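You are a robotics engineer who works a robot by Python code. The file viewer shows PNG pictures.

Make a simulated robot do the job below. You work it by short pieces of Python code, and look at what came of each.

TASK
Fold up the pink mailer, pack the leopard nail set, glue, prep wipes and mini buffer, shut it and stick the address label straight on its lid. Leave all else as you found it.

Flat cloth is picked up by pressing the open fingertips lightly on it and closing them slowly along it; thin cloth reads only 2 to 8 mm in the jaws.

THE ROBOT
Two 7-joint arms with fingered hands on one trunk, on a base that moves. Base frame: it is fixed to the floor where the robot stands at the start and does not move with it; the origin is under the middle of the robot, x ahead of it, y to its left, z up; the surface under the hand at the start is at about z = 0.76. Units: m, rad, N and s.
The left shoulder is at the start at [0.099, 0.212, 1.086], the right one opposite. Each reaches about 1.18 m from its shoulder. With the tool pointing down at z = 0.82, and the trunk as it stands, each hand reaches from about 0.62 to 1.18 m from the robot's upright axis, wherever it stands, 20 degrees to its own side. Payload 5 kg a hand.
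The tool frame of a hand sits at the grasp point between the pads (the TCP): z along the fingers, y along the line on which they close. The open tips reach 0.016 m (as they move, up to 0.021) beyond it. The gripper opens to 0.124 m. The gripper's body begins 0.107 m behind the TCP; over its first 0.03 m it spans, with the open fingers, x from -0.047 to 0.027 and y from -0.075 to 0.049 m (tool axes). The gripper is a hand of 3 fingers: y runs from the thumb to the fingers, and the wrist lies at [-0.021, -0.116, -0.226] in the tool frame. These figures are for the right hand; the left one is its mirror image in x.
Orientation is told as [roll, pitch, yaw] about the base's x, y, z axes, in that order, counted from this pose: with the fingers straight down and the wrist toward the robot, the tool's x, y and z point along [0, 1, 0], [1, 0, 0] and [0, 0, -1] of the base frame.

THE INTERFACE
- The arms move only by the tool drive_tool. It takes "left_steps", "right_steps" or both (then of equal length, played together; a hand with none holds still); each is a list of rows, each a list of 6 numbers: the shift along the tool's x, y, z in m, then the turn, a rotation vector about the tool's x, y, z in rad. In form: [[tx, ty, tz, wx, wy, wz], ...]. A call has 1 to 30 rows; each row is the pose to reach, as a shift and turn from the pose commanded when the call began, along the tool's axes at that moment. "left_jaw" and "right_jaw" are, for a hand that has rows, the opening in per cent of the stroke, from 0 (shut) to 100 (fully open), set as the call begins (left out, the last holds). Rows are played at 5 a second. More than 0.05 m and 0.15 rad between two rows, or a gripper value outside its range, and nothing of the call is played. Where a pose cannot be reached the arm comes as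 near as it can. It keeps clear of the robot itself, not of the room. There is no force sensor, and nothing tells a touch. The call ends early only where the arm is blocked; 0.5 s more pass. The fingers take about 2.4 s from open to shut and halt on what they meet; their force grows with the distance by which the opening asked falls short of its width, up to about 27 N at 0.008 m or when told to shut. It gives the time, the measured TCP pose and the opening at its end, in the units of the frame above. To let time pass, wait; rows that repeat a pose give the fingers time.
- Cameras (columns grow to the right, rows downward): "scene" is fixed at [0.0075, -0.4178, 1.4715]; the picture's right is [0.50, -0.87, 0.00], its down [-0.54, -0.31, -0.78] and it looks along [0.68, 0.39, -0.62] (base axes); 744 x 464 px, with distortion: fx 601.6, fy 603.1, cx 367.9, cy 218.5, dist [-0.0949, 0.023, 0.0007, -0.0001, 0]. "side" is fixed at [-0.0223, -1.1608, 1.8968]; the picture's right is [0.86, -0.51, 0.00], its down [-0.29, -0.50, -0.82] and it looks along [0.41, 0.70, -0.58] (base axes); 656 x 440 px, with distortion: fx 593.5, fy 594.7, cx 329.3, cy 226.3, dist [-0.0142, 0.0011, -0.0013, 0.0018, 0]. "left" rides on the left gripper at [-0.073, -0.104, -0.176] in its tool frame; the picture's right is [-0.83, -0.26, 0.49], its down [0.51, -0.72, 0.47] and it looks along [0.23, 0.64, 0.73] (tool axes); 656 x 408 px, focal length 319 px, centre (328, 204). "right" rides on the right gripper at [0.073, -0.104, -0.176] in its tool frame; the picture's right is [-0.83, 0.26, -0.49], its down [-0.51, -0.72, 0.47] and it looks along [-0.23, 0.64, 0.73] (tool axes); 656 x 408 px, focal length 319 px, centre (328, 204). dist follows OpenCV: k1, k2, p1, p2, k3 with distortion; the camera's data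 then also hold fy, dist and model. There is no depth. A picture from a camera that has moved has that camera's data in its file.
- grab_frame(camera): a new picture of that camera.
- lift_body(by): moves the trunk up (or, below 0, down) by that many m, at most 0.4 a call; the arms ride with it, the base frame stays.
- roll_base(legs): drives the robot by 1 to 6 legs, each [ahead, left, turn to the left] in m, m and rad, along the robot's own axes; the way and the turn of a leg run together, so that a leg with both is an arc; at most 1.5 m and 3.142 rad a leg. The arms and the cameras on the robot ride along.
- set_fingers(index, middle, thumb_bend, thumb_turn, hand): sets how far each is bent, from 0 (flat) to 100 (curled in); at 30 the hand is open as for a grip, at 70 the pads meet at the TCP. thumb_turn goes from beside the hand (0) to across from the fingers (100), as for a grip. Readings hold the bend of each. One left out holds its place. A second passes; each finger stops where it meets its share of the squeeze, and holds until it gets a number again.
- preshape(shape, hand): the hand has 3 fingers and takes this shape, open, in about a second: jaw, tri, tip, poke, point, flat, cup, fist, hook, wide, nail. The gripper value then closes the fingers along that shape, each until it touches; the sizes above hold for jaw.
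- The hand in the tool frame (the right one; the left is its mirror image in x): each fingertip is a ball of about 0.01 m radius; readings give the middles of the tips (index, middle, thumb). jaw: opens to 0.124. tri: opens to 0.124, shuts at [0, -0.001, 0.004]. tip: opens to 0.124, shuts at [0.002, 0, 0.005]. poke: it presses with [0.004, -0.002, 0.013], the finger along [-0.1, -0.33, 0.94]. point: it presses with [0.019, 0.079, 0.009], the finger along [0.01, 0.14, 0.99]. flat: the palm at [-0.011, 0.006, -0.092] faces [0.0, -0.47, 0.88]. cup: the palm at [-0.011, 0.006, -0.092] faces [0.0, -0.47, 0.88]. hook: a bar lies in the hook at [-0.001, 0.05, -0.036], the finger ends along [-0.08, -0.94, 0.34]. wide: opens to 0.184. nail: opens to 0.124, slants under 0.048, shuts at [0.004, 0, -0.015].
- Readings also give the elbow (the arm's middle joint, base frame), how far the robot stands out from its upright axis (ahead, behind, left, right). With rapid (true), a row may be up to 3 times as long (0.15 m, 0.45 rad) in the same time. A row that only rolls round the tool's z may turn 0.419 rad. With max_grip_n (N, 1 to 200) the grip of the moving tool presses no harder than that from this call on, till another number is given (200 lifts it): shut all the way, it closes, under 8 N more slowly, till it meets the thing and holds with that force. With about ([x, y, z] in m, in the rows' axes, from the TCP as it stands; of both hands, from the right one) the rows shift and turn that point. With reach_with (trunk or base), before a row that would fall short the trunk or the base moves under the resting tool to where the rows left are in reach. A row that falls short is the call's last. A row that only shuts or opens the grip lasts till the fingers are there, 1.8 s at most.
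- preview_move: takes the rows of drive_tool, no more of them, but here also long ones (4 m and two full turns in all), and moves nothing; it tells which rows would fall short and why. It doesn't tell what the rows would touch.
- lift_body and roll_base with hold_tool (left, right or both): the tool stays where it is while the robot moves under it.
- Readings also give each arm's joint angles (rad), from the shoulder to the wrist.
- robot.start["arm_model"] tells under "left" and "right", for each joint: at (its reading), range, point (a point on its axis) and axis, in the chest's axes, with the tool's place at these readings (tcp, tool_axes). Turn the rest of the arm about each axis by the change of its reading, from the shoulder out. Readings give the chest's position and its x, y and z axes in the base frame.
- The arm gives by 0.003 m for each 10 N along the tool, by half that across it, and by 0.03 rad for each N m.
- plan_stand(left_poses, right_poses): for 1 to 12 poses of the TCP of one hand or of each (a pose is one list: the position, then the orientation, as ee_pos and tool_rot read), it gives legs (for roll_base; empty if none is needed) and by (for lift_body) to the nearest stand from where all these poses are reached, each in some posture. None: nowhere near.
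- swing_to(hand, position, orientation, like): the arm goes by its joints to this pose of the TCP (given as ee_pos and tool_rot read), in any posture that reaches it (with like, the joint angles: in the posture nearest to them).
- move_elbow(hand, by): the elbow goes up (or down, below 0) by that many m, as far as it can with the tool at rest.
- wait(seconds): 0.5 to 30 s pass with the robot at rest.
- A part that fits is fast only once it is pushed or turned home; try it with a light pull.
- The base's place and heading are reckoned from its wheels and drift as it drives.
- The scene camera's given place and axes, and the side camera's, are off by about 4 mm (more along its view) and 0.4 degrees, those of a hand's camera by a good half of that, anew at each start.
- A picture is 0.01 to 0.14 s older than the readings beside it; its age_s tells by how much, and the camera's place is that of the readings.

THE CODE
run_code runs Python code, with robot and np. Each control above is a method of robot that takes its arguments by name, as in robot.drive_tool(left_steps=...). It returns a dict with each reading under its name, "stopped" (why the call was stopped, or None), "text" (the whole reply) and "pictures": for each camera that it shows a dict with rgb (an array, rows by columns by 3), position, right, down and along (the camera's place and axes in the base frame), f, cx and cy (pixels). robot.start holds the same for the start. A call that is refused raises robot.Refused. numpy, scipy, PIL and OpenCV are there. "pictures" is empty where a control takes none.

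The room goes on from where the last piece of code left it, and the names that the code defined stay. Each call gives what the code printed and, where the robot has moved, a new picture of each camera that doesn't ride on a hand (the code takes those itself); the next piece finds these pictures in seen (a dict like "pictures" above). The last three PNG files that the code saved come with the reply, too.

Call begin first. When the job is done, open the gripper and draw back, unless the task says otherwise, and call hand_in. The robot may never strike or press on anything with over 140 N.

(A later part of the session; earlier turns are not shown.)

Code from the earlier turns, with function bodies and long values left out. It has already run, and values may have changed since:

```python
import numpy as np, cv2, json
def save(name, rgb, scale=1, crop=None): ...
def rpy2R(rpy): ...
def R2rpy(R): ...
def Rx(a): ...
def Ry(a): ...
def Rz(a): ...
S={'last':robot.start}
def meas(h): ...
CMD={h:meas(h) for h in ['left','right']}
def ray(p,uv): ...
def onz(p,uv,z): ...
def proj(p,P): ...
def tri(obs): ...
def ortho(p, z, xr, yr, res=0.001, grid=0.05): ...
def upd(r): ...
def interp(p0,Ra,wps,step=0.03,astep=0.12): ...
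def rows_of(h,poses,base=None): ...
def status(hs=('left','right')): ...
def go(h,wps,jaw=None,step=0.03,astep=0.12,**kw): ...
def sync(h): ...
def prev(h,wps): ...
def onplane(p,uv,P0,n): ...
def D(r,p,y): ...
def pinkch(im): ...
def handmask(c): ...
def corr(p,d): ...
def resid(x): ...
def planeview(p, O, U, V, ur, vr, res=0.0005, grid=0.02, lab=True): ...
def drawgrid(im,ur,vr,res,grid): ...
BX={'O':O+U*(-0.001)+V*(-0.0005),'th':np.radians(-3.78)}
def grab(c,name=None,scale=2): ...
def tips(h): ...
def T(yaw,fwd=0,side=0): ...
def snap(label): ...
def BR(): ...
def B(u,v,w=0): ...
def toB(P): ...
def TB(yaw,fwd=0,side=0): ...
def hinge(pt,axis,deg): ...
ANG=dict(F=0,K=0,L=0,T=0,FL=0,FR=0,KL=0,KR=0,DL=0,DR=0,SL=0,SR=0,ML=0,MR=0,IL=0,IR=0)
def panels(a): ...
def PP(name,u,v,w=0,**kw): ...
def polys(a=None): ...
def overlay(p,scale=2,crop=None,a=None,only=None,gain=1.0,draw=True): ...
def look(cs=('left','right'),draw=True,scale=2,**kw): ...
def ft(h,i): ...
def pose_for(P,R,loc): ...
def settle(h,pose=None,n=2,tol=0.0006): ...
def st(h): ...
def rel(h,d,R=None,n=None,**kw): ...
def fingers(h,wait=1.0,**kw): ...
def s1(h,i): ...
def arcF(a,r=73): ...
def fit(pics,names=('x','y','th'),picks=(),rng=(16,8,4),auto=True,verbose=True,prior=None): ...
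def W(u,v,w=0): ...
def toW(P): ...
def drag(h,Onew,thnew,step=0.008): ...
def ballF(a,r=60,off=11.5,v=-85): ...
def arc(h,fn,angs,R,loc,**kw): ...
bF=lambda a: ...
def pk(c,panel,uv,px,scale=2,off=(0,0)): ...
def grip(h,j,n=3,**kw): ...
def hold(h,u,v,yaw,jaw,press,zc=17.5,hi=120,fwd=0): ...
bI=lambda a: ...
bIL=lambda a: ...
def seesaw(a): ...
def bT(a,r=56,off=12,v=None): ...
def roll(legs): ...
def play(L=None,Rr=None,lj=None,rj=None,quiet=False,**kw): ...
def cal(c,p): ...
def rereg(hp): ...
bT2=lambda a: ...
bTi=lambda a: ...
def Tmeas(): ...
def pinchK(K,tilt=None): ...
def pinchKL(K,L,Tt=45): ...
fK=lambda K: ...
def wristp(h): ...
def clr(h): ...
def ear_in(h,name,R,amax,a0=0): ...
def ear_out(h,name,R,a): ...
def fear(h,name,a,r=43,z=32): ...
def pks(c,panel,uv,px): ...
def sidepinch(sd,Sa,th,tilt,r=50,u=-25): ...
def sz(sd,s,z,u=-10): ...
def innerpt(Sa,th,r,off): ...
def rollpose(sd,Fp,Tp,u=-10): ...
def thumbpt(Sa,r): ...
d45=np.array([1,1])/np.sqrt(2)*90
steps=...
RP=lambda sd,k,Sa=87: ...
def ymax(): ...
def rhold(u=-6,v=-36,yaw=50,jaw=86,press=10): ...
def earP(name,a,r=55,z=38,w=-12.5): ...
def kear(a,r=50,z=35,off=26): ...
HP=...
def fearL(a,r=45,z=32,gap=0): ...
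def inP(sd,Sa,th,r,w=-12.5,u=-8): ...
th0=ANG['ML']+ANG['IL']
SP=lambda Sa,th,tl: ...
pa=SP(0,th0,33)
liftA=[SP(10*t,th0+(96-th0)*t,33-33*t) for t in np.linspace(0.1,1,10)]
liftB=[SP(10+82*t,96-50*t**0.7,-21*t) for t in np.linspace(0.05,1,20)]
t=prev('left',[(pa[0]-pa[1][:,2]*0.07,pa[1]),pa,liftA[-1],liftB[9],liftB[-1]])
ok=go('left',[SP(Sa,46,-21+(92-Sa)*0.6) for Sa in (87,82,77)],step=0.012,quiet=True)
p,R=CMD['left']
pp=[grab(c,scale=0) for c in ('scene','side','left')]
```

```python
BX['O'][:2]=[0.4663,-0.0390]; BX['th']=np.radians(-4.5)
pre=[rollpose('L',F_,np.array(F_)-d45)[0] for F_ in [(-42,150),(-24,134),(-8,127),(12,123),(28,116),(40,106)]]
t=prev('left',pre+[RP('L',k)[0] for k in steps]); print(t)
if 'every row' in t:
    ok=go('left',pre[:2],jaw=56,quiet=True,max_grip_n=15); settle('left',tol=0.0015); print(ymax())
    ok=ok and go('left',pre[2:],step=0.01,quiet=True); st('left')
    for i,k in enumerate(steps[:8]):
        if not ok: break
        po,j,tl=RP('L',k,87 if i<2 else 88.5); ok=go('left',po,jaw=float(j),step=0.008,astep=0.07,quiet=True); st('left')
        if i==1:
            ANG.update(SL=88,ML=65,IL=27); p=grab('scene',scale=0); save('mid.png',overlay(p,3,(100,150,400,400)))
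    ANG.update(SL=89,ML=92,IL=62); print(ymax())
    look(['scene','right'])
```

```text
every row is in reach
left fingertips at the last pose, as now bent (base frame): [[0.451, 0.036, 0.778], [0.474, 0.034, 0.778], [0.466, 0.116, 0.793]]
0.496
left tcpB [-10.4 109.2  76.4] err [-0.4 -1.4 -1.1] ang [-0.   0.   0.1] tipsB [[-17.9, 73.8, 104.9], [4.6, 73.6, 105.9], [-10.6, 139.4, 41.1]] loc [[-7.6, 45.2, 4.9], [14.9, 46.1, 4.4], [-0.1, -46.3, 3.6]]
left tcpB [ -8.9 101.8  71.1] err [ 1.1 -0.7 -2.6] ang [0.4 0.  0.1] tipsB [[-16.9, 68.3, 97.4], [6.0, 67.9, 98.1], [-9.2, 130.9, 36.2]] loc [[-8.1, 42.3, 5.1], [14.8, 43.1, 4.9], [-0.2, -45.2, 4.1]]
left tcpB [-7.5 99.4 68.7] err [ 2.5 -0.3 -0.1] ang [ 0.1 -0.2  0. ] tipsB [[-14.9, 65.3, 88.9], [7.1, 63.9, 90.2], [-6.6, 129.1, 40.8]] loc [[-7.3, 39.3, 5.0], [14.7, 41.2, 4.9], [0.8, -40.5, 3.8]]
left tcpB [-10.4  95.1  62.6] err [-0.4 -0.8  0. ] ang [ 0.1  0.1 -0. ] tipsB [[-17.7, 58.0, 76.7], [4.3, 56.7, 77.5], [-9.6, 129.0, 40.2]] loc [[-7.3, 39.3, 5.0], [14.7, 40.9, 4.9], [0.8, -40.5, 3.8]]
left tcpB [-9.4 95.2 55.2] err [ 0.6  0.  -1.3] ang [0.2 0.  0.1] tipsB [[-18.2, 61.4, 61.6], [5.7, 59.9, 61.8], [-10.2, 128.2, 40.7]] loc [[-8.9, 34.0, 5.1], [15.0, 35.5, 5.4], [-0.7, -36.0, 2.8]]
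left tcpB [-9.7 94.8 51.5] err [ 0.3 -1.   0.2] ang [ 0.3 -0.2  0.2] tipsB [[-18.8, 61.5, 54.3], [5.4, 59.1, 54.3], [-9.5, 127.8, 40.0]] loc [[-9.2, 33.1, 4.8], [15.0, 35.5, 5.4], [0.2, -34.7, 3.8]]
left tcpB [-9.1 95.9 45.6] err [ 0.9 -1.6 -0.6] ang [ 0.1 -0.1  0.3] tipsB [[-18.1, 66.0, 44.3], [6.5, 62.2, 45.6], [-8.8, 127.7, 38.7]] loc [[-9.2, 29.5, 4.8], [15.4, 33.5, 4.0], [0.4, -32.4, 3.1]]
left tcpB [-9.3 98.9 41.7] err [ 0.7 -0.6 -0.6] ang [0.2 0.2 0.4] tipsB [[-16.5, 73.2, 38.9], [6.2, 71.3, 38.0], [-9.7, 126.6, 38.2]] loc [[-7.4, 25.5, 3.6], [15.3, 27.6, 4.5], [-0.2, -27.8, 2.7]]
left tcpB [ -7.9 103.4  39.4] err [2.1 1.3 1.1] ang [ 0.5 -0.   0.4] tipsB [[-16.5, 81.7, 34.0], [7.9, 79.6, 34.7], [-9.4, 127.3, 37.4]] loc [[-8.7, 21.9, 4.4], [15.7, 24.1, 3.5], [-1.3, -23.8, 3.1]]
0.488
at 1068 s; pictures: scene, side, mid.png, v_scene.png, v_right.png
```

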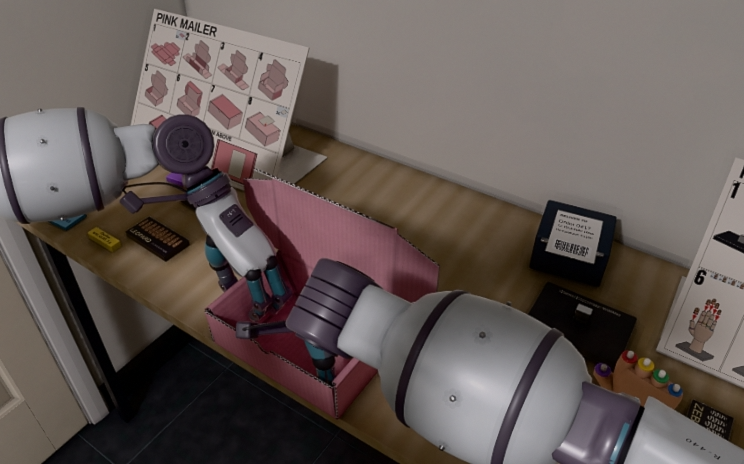

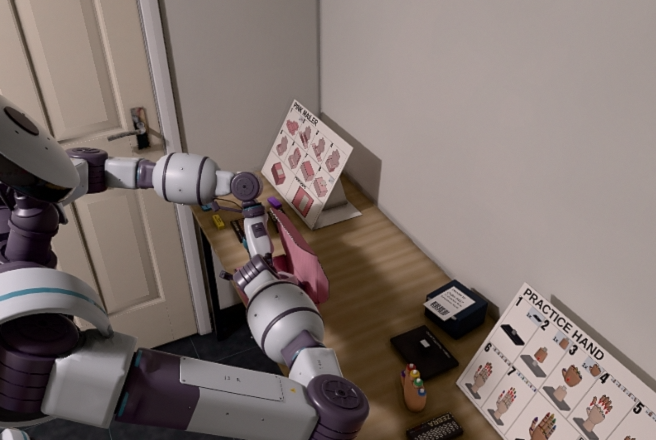

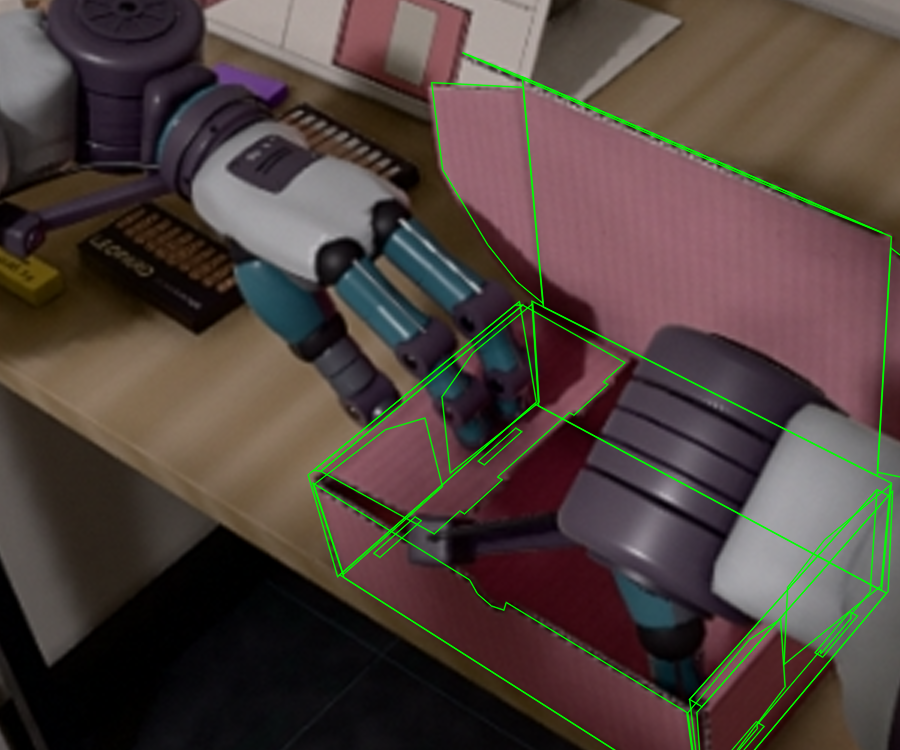

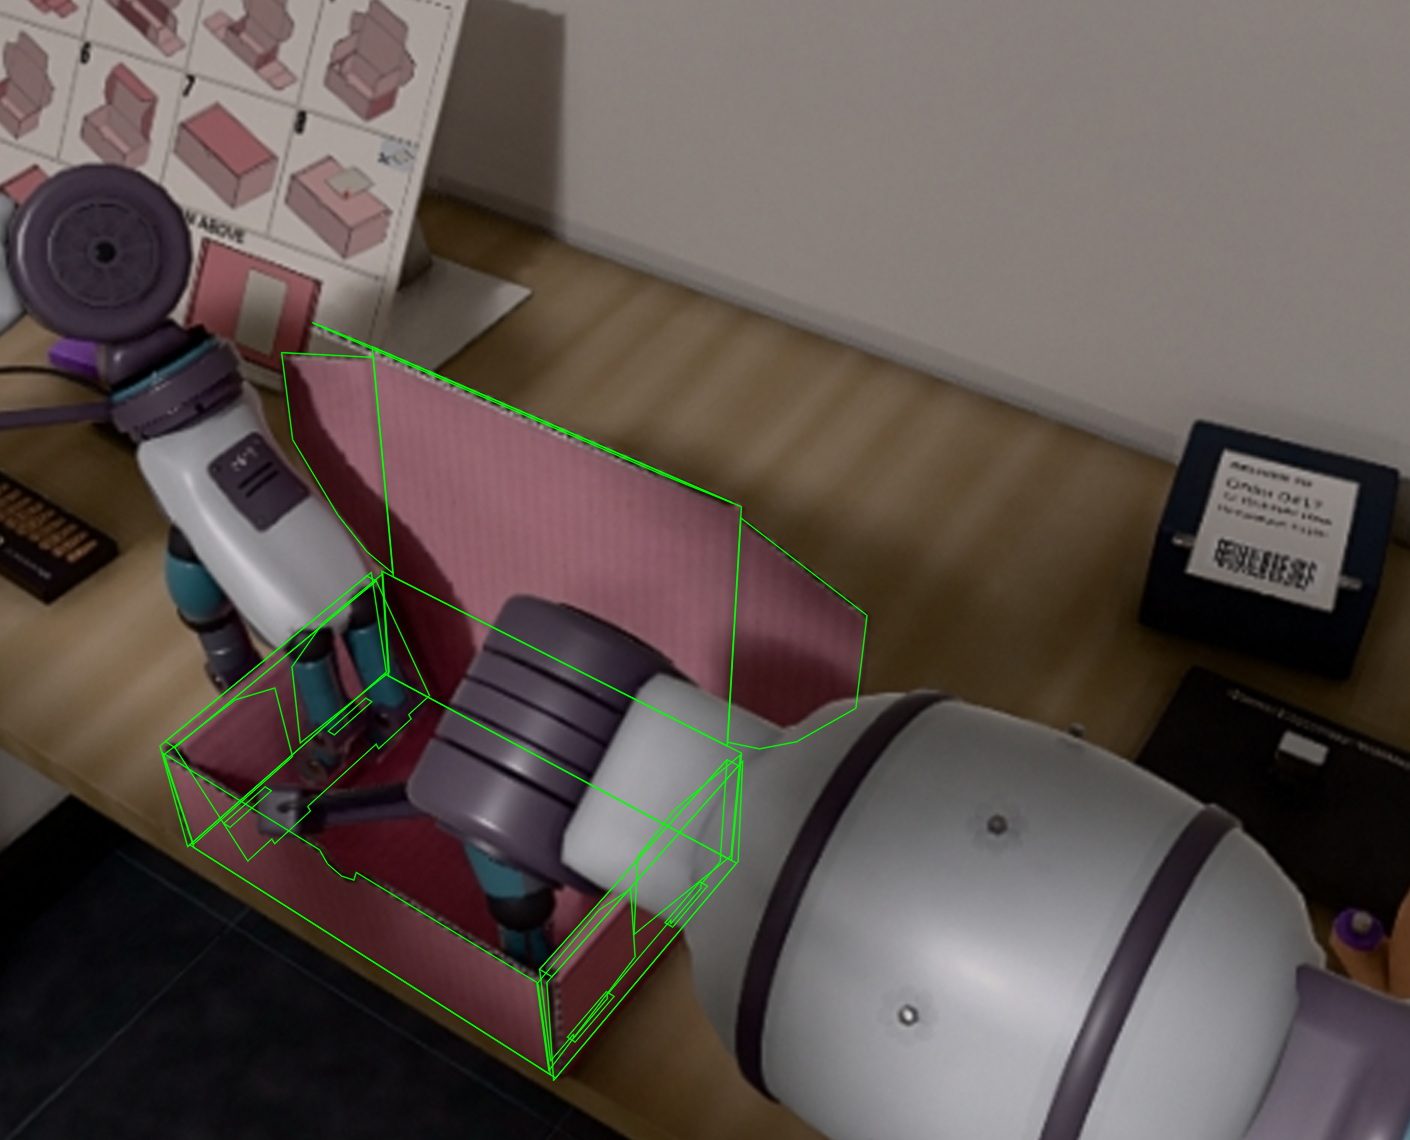

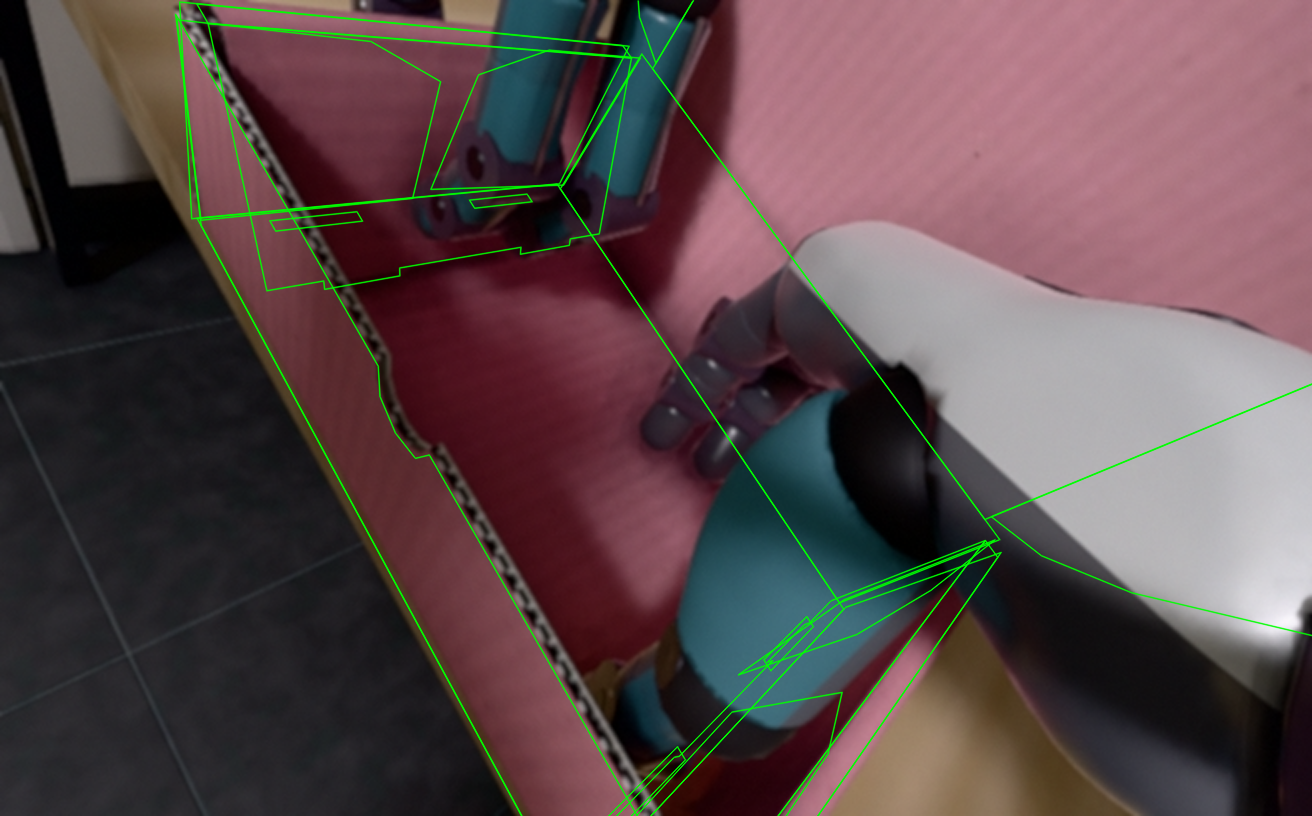

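```python
po,j,tl=RP('L',steps[8],88.5); go('left',[po,po],jaw=float(j),step=0.008,astep=0.07,quiet=True); st('left'); print(S['last']['left_finger_gap'])
pf=(B(-10,111.5,36.5),TB(-90,-8))
go('left',[pf,pf],jaw=0,max_grip_n=200,step=0.004,quiet=True); st('left'); print(S['last']['left_finger_gap'])
for dz in (0,2,2):
    rel('left',(0,0,dz)); grip('left',0,n=2); st('left')
    if S['last']['left_finger_gap']<0.0135: break
ANG.update(SL=90,ML=90,IL=90)
look(['right'],draw=False,gain=1.6)
```

```text
left tcpB [ -8.7 105.9  36.8] err [1.3 0.8 2. ] ang [ 0.3 -0.1  0.6] tipsB [[-18.2, 86.8, 30.0], [8.1, 86.0, 31.8], [-9.4, 127.0, 36.3]] loc [[-9.7, 19.7, 4.5], [16.6, 20.6, 2.7], [-0.4, -20.9, 2.9]]
0.0278
left tcpB [ -8.3 108.8  37.3] err [ 1.7 -2.7  0.8] ang [-0.   0.   0.1] tipsB [[-15.3, 90.6, 30.6], [6.9, 88.7, 30.5], [-8.7, 128.1, 36.5]] loc [[-7.1, 18.9, 4.1], [15.1, 20.9, 3.9], [-0.4, -19.0, 3.5]]
0.0231
left gap 0.023 loc [[-7.1, 18.9, 4.1], [15.0, 20.3, 2.8], [-0.4, -19.0, 3.5]]
left tcpB [ -8.4 109.2  37.2] err [ 1.6 -2.3  0.7] ang [-0.2  0.   0.3] tipsB [[-15.4, 91.0, 30.6], [6.7, 89.5, 31.7], [-8.9, 128.5, 36.3]] loc [[-7.1, 18.9, 4.1], [15.0, 20.3, 2.8], [-0.4, -19.0, 3.5]]
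left gap 0.0135 loc [[-9.0, 11.1, 2.6], [16.3, 12.0, 2.1], [-0.1, -12.7, 2.3]]
left tcpB [-10.1 114.1  36.7] err [-0.1  2.6 -1.8] ang [0.3 0.1 0.4] tipsB [[-19.0, 103.4, 32.5], [6.3, 102.6, 32.9], [-10.3, 127.0, 36.3]] loc [[-9.0, 11.1, 2.6], [16.3, 12.0, 2.1], [-0.1, -12.7, 2.3]]
left gap 0.0129 loc [[-9.0, 11.1, 2.6], [16.3, 12.0, 2.1], [-0.1, -12.7, 2.3]]
left tcpB [-10.2 114.3  37. ] err [-0.2  2.8 -3.5] ang [0.3 0.1 0.4] tipsB [[-19.1, 103.6, 32.8], [6.2, 102.8, 33.2], [-10.4, 127.2, 36.6]] loc [[-9.0, 11.1, 2.6], [16.3, 12.0, 2.1], [-0.1, -12.7, 2.3]]
at 1073 s; pictures: scene, side, v_right.png
```

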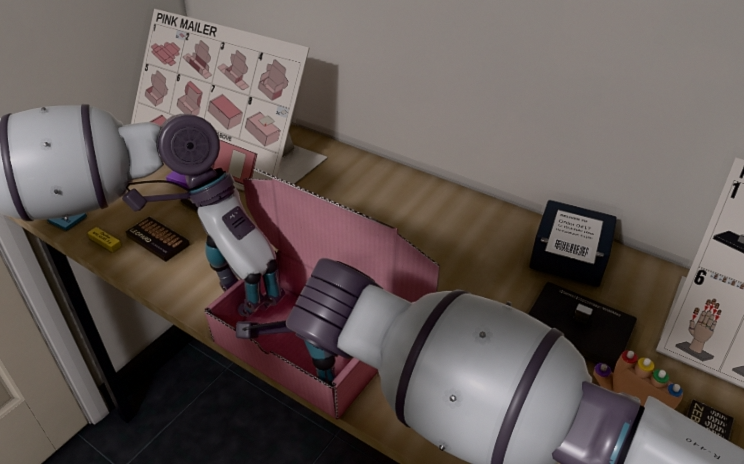

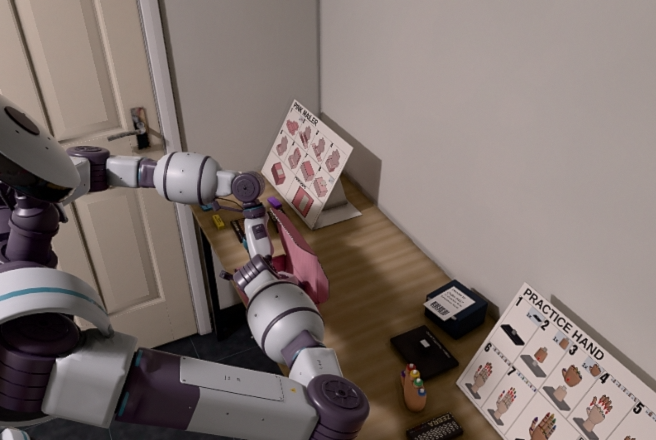

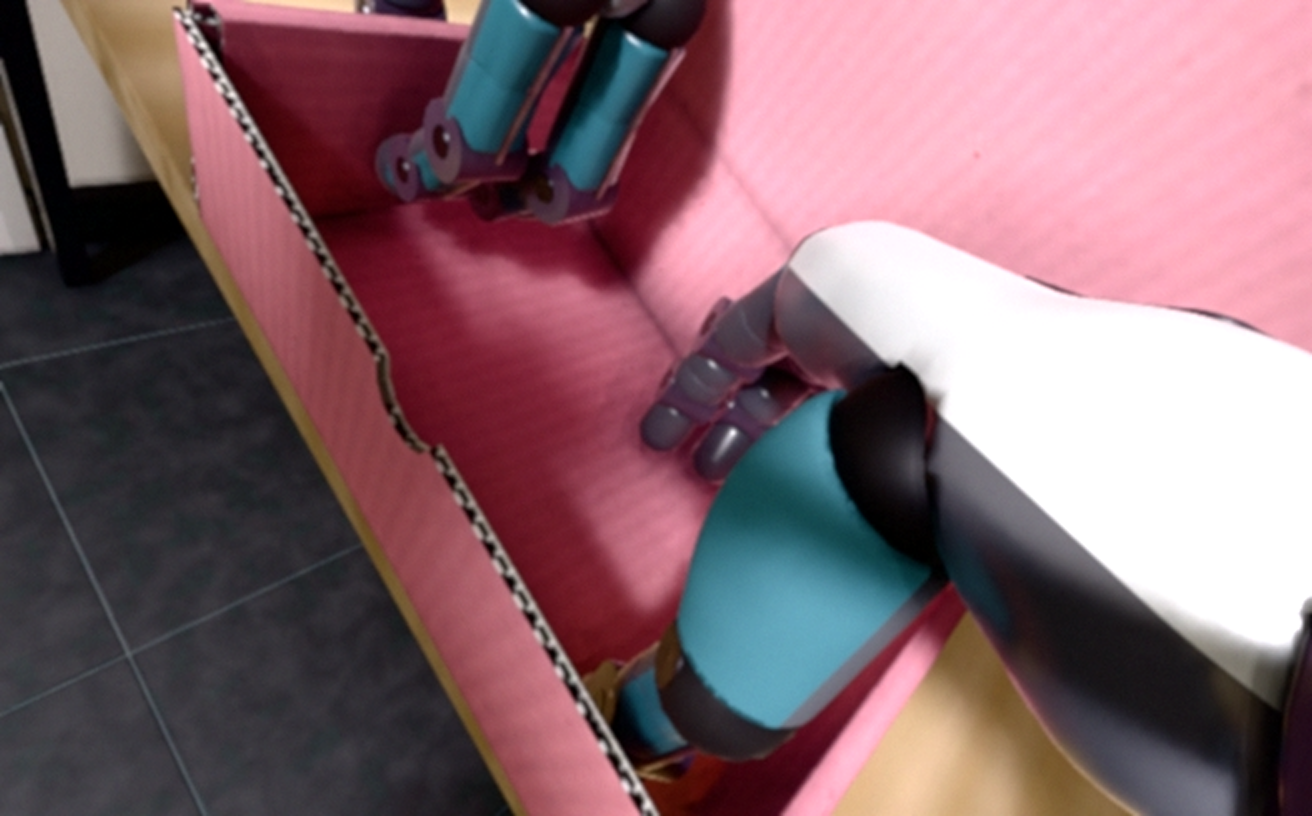

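```python
rel('left',(0,2,-7),step=0.003); grip('left',0,n=2); st('left')
upd(robot.wait(seconds=10))
rel('left',(0,0,3))
grip('left',14,n=3); grip('left',30,n=3); st('left')
go('left',(B(-15,116,125),TB(-90,0)),quiet=True)
go('left',(B(-50,230,160),TB(-45,0)),quiet=True); print(ymax())
p=grab('right',scale=0); save('mid2.png',overlay(p,4,(70,0,360,160),gain=1.8,draw=False))
look(['scene','left'],draw=False)
```

```text
left gap 0.0139 loc [[-8.5, 11.0, 3.0], [14.6, 12.1, 1.9], [-0.1, -12.7, 2.3]]
left tcpB [-10.5 114.1  36.2] err [-0.5  0.6  2.7] ang [ 0.2 -0.1  0.4] tipsB [[-18.9, 103.6, 31.6], [4.2, 102.5, 32.6], [-10.7, 127.0, 35.7]] loc [[-8.5, 11.0, 3.0], [14.6, 12.1, 1.9], [-0.1, -12.7, 2.3]]
left gap 0.0178 loc [[-9.1, 12.8, 3.5], [14.6, 11.5, 1.4], [0.1, -15.6, 1.6]]
left gap 0.0378 loc [[-9.5, 27.9, 5.4], [16.1, 28.1, 4.4], [-0.1, -30.1, 2.5]]
left tcpB [-10.7 112.   34.7] err [-0.7 -1.5 -1.8] ang [0.3 0.1 0.3] tipsB [[-20.1, 85.1, 25.3], [5.5, 84.9, 26.3], [-11.0, 142.1, 36.6]] loc [[-9.5, 27.9, 5.4], [16.1, 28.1, 4.4], [-0.1, -30.1, 2.5]]
0.553
at 1091 s; pictures: scene, side, mid2.png, v_scene.png, v_left.png
```

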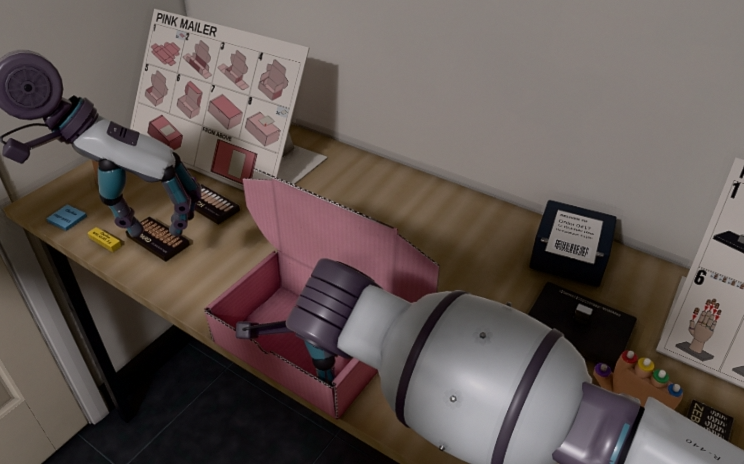

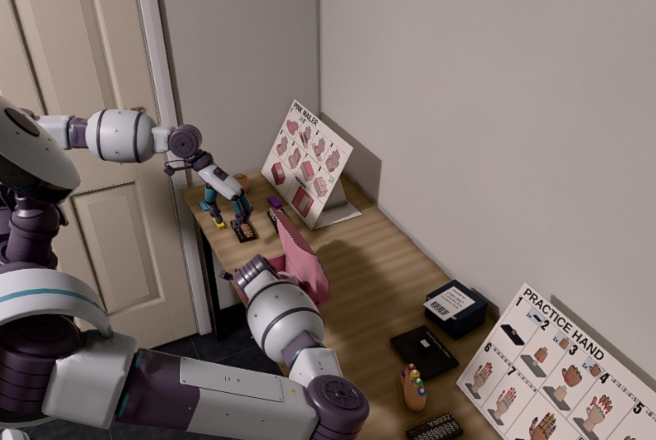

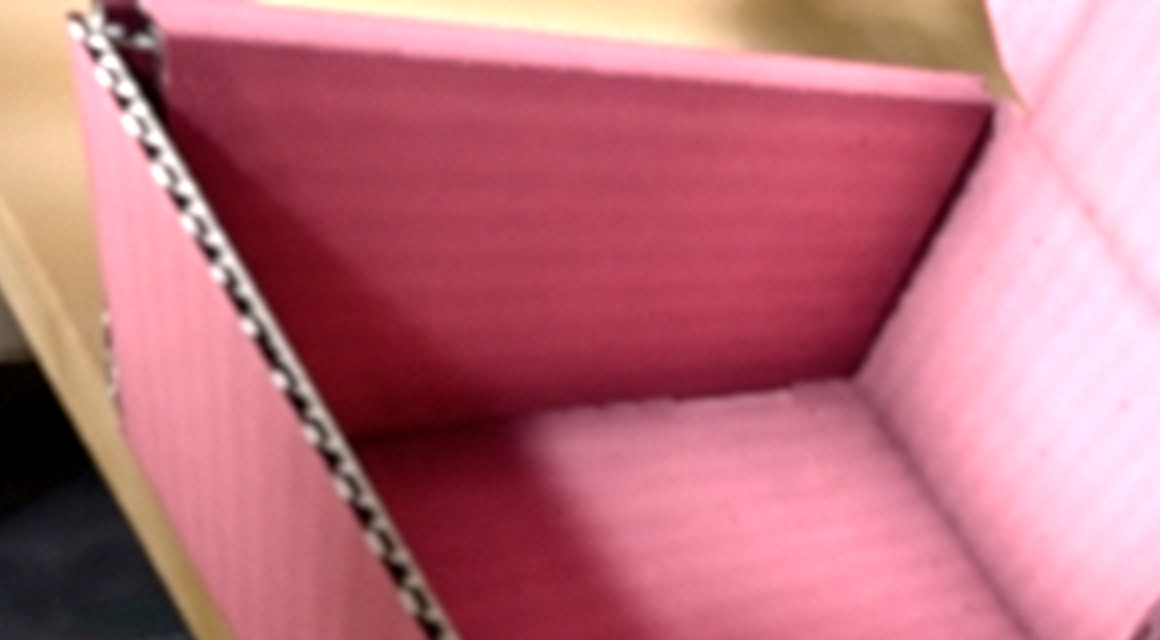

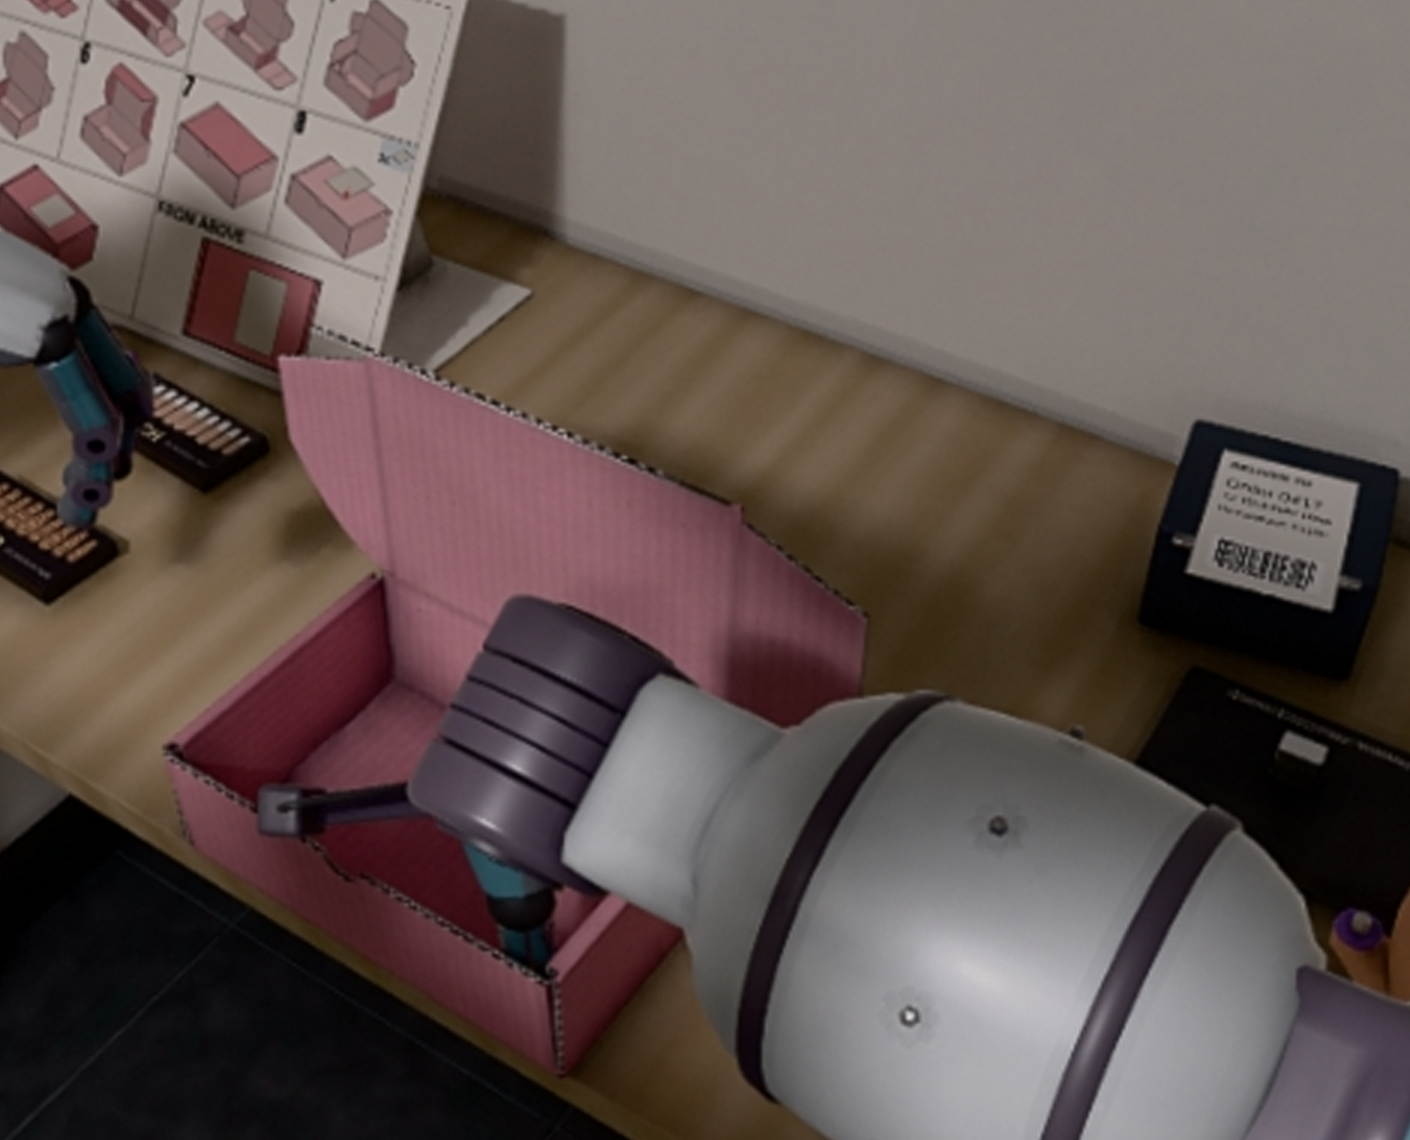

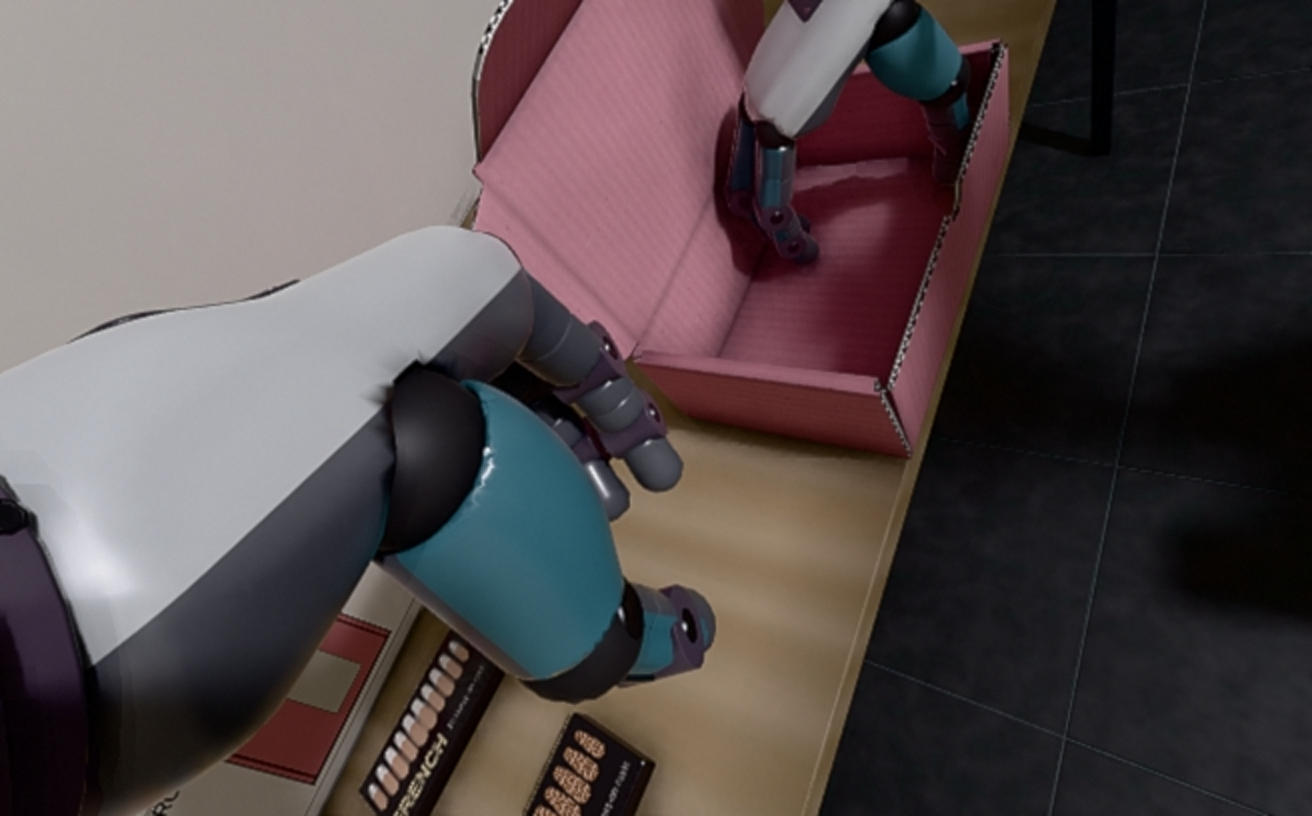

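```python
pp=[grab(c,scale=0) for c in ('scene','side','left','right')]
ANG.update(K=87,F=87)
fit(pp,names=('x','y','th','L','T'),rng=(8,4))
L0=ANG['L']
def flapP(sd,D,d=52,a=75,gap=0,k=0.5):
    sv=1 if sd=='L' else -1
    MD=0.0044*min(max(D,0),30+0.1*(D-30)); Ld=k*MD/(d/1000)*(a/1000)*np.cos(np.radians(D))/0.0068
    R=TB(sv*max(-90,-165+D),55,0); kw={'D'+sd:D,'L':L0+Ld}
    P=PP('D'+sd,147.5+a,sv*(104.5+d),0,**kw); n=PP('D'+sd,147.5+a,sv*(104.5+d),-1,**kw)-P; n/=np.linalg.norm(n)
    hp=[(np.array(q)*[sv,1,1],r) for q,r in HP]+[(np.array([-0.008*sv,0.008,0.013]),0.004),(np.array([0,-0.006,0.003]),0.0105)]
    p,_=pose_for(P,R,hp[0][0]); m=min((p+R@q-P)@n-rad for q,rad in hp)
    return (p+n*(0.002-m+gap/1000),R)
for D in (0,15,30,60,90,122): print(D,toB(flapP('L',D)[0]).round(0))
p0,R=flapP('L',0,gap=18)
wps=[(B(20,250,170),TB(-80,40)),(p0+BR()@np.array([0,0.07,0.01]),R),(p0,R)]
t=prev('left',wps+[flapP('L',D) for D in (40,80,122)]); print(t)
if 'every row' in t:
    ok=go('left',wps[:1],jaw=0,quiet=True); print(ymax()); ok=ok and go('left',wps[1:2],quiet=True); print(ymax()); settle('left',tol=0.002)
    ok=ok and go('left',wps[2:],quiet=True); st('left')
look(['scene','side','left'])
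```

```text
fit {'x': 466.7, 'y': -40.6, 'th': -3.8, 'L': 1.9, 'T': 48.2} n {'base': 93, 'F': 114, 'L': 43, 'T': 44, 'FL': 19, 'KL': 2, 'DL': 34, 'SL': 28, 'ML': 25, 'IL': 12, 'DR': 37, 'SR': 30, 'KR': 1, 'FR': 9, 'MR': 14, 'IR': 2} med 0.63 picks []
0 [102. 164. 146.]
15 [ 77. 166. 146.]
30 [ 57. 163. 142.]
60 [ 39. 149. 141.]
90 [ 33. 127. 147.]
122 [ 41. 100. 155.]
every row is in reach
left fingertips at the last pose, as now bent (base frame): [[0.523, 0.034, 0.934], [0.541, 0.051, 0.934], [0.506, 0.065, 0.888]]
0.539
0.486
left tcpB [119.5 162.8 145.8] err [-0.5 -1.2  0.1] ang [ 0.   0.1 -0.2] tipsB [[113.6, 157.7, 147.7], [134.4, 156.3, 148.6], [124.0, 163.7, 145.8]] loc [[-5.9, 4.5, 3.1], [14.9, 6.0, 3.7], [4.5, -0.5, -0.7]]
at 1097 s; pictures: scene, side, v_scene.png, v_side.png, v_left.png
```

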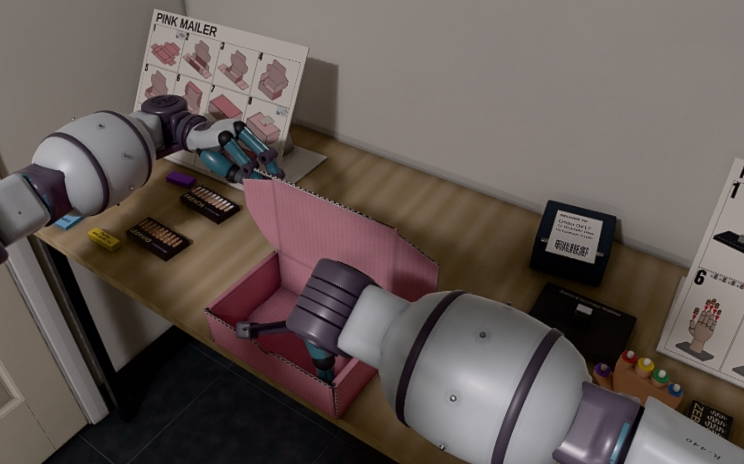

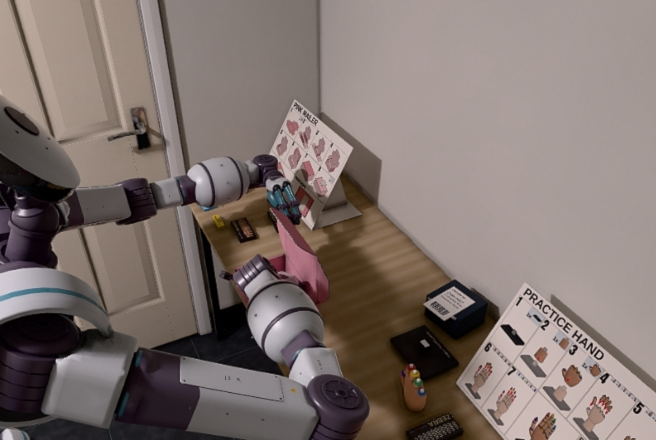

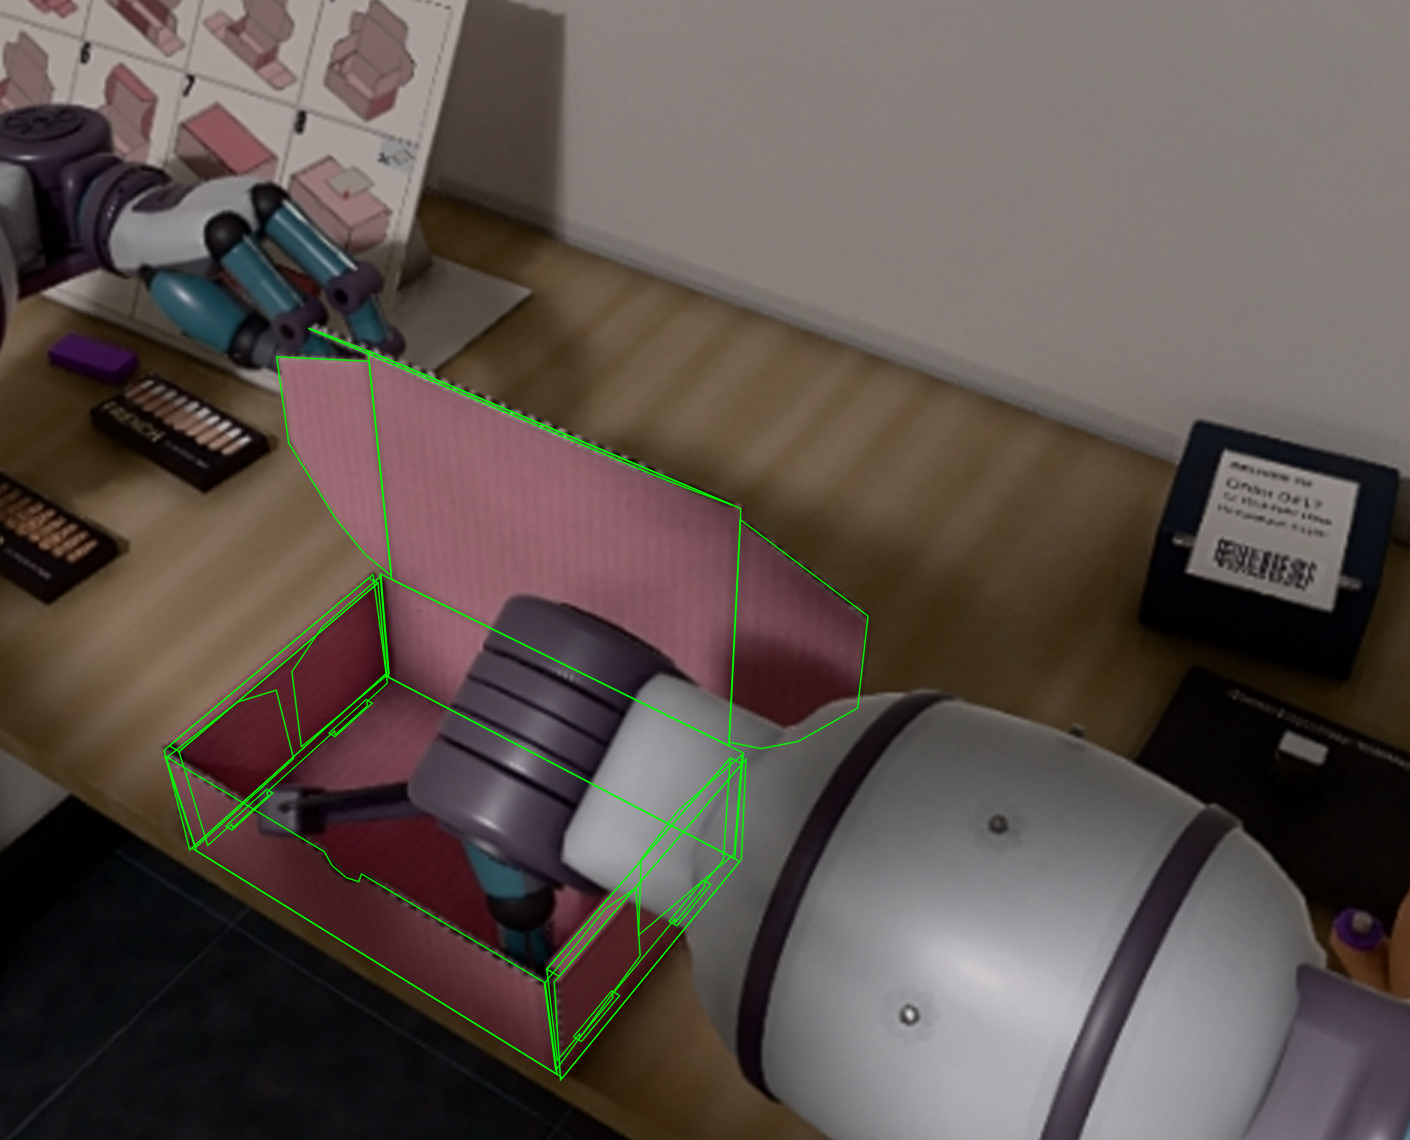

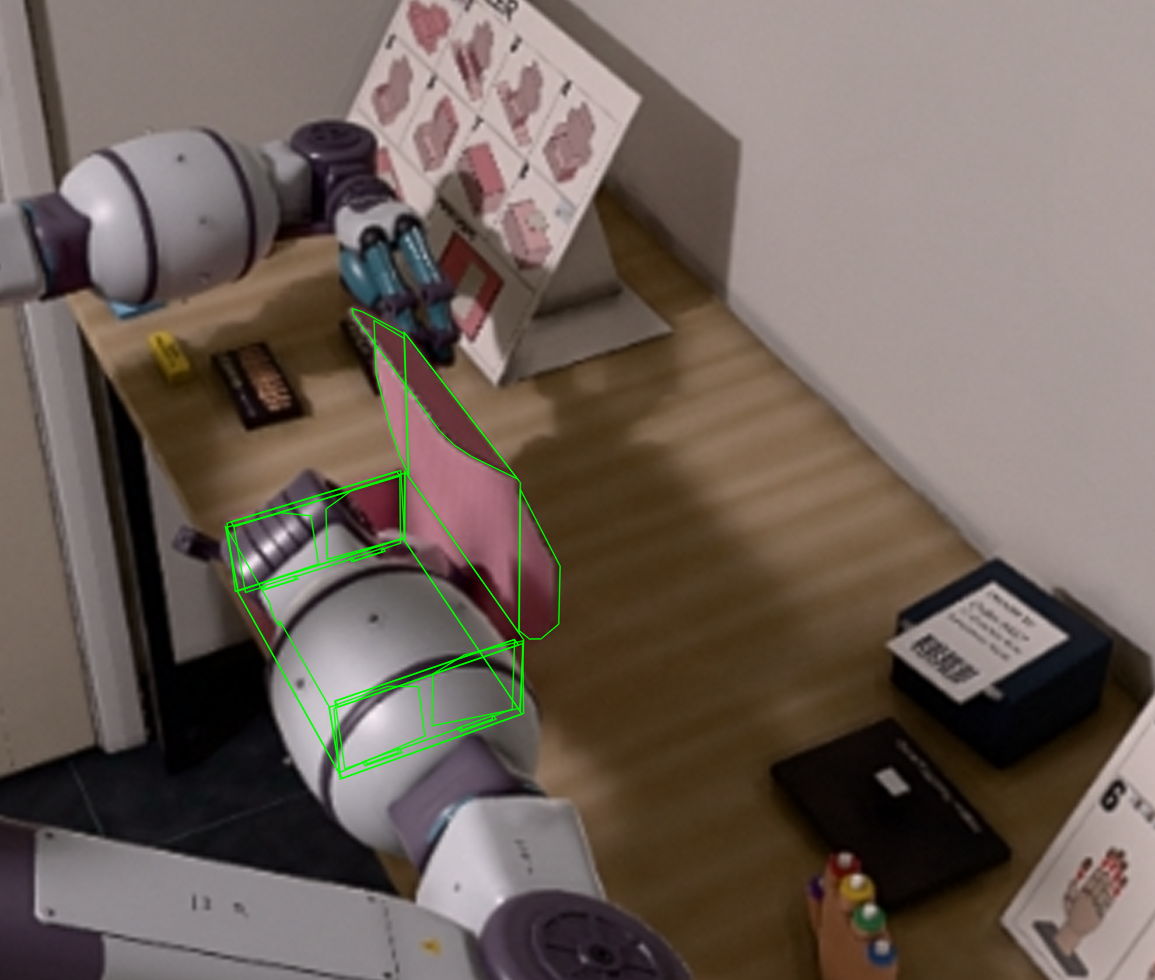

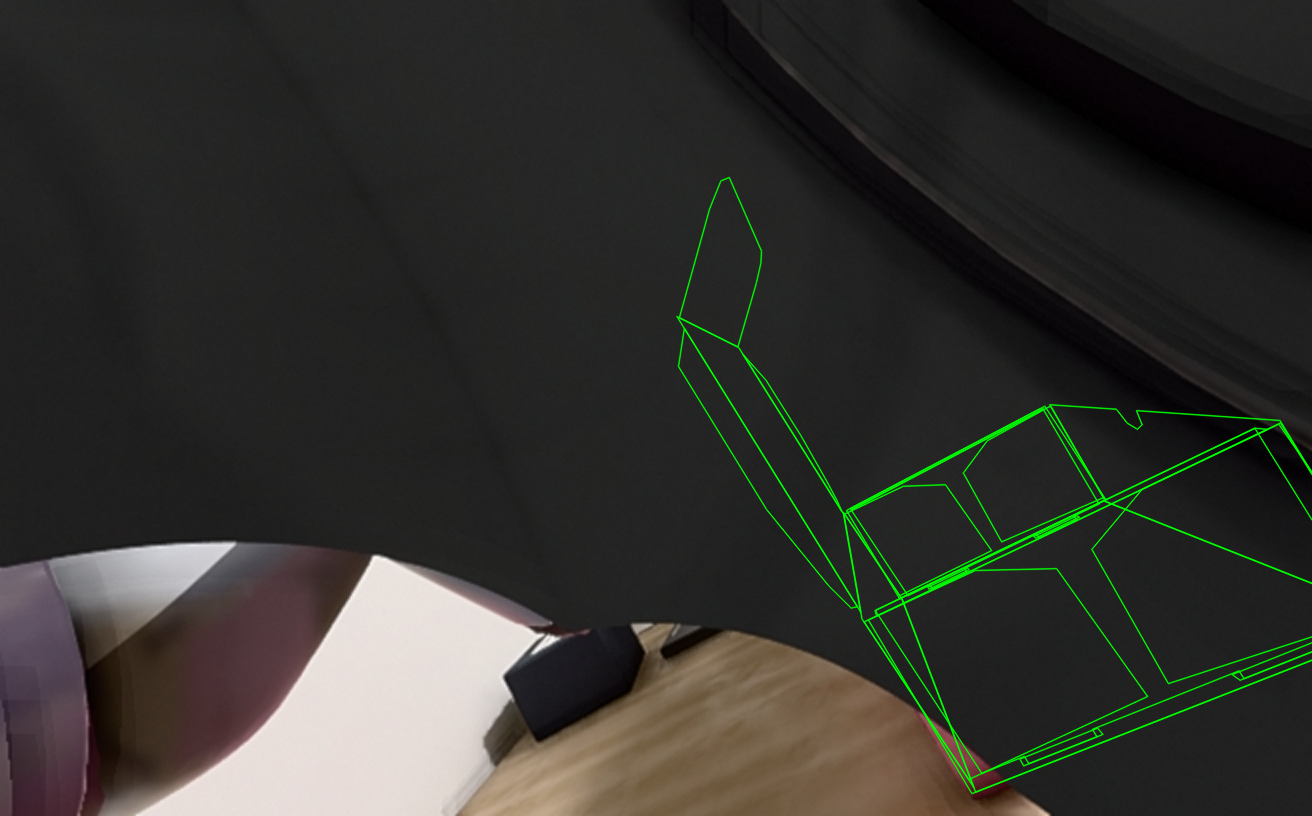

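```python
ok=go('left',[flapP('L',D,d=50) for D in range(0,66,5)],step=0.012,quiet=True); st('left'); st('right')
ANG.update(DL=65,L=L0+8)
look(['scene','side','right'])
```

```text
left tcpB [ 41.7 143.8 140.8] err [ 2.9 -1.3 -1.2] ang [ 0.1 -0.  -0.1] tipsB [[35.5, 138.6, 140.9], [56.6, 137.3, 143.6], [47.7, 144.4, 139.6]] loc [[-6.2, 3.1, 4.2], [14.9, 6.0, 3.7], [6.0, -1.3, 0.2]]
right tcpB [ -5.4 -48.7  17.4] err [0.7 0.6 9.9] ang [ 0.  -0.3  0.1] tipsB [[31.4, -13.1, 12.6], [45.2, -33.6, 13.7], [-47.5, -78.1, 13.9]] loc [[9.2, 50.3, 5.0], [-15.5, 50.4, 4.0], [-1.0, -51.4, 3.2]]
at 1101 s; pictures: scene, side, v_scene.png, v_side.png, v_right.png
```

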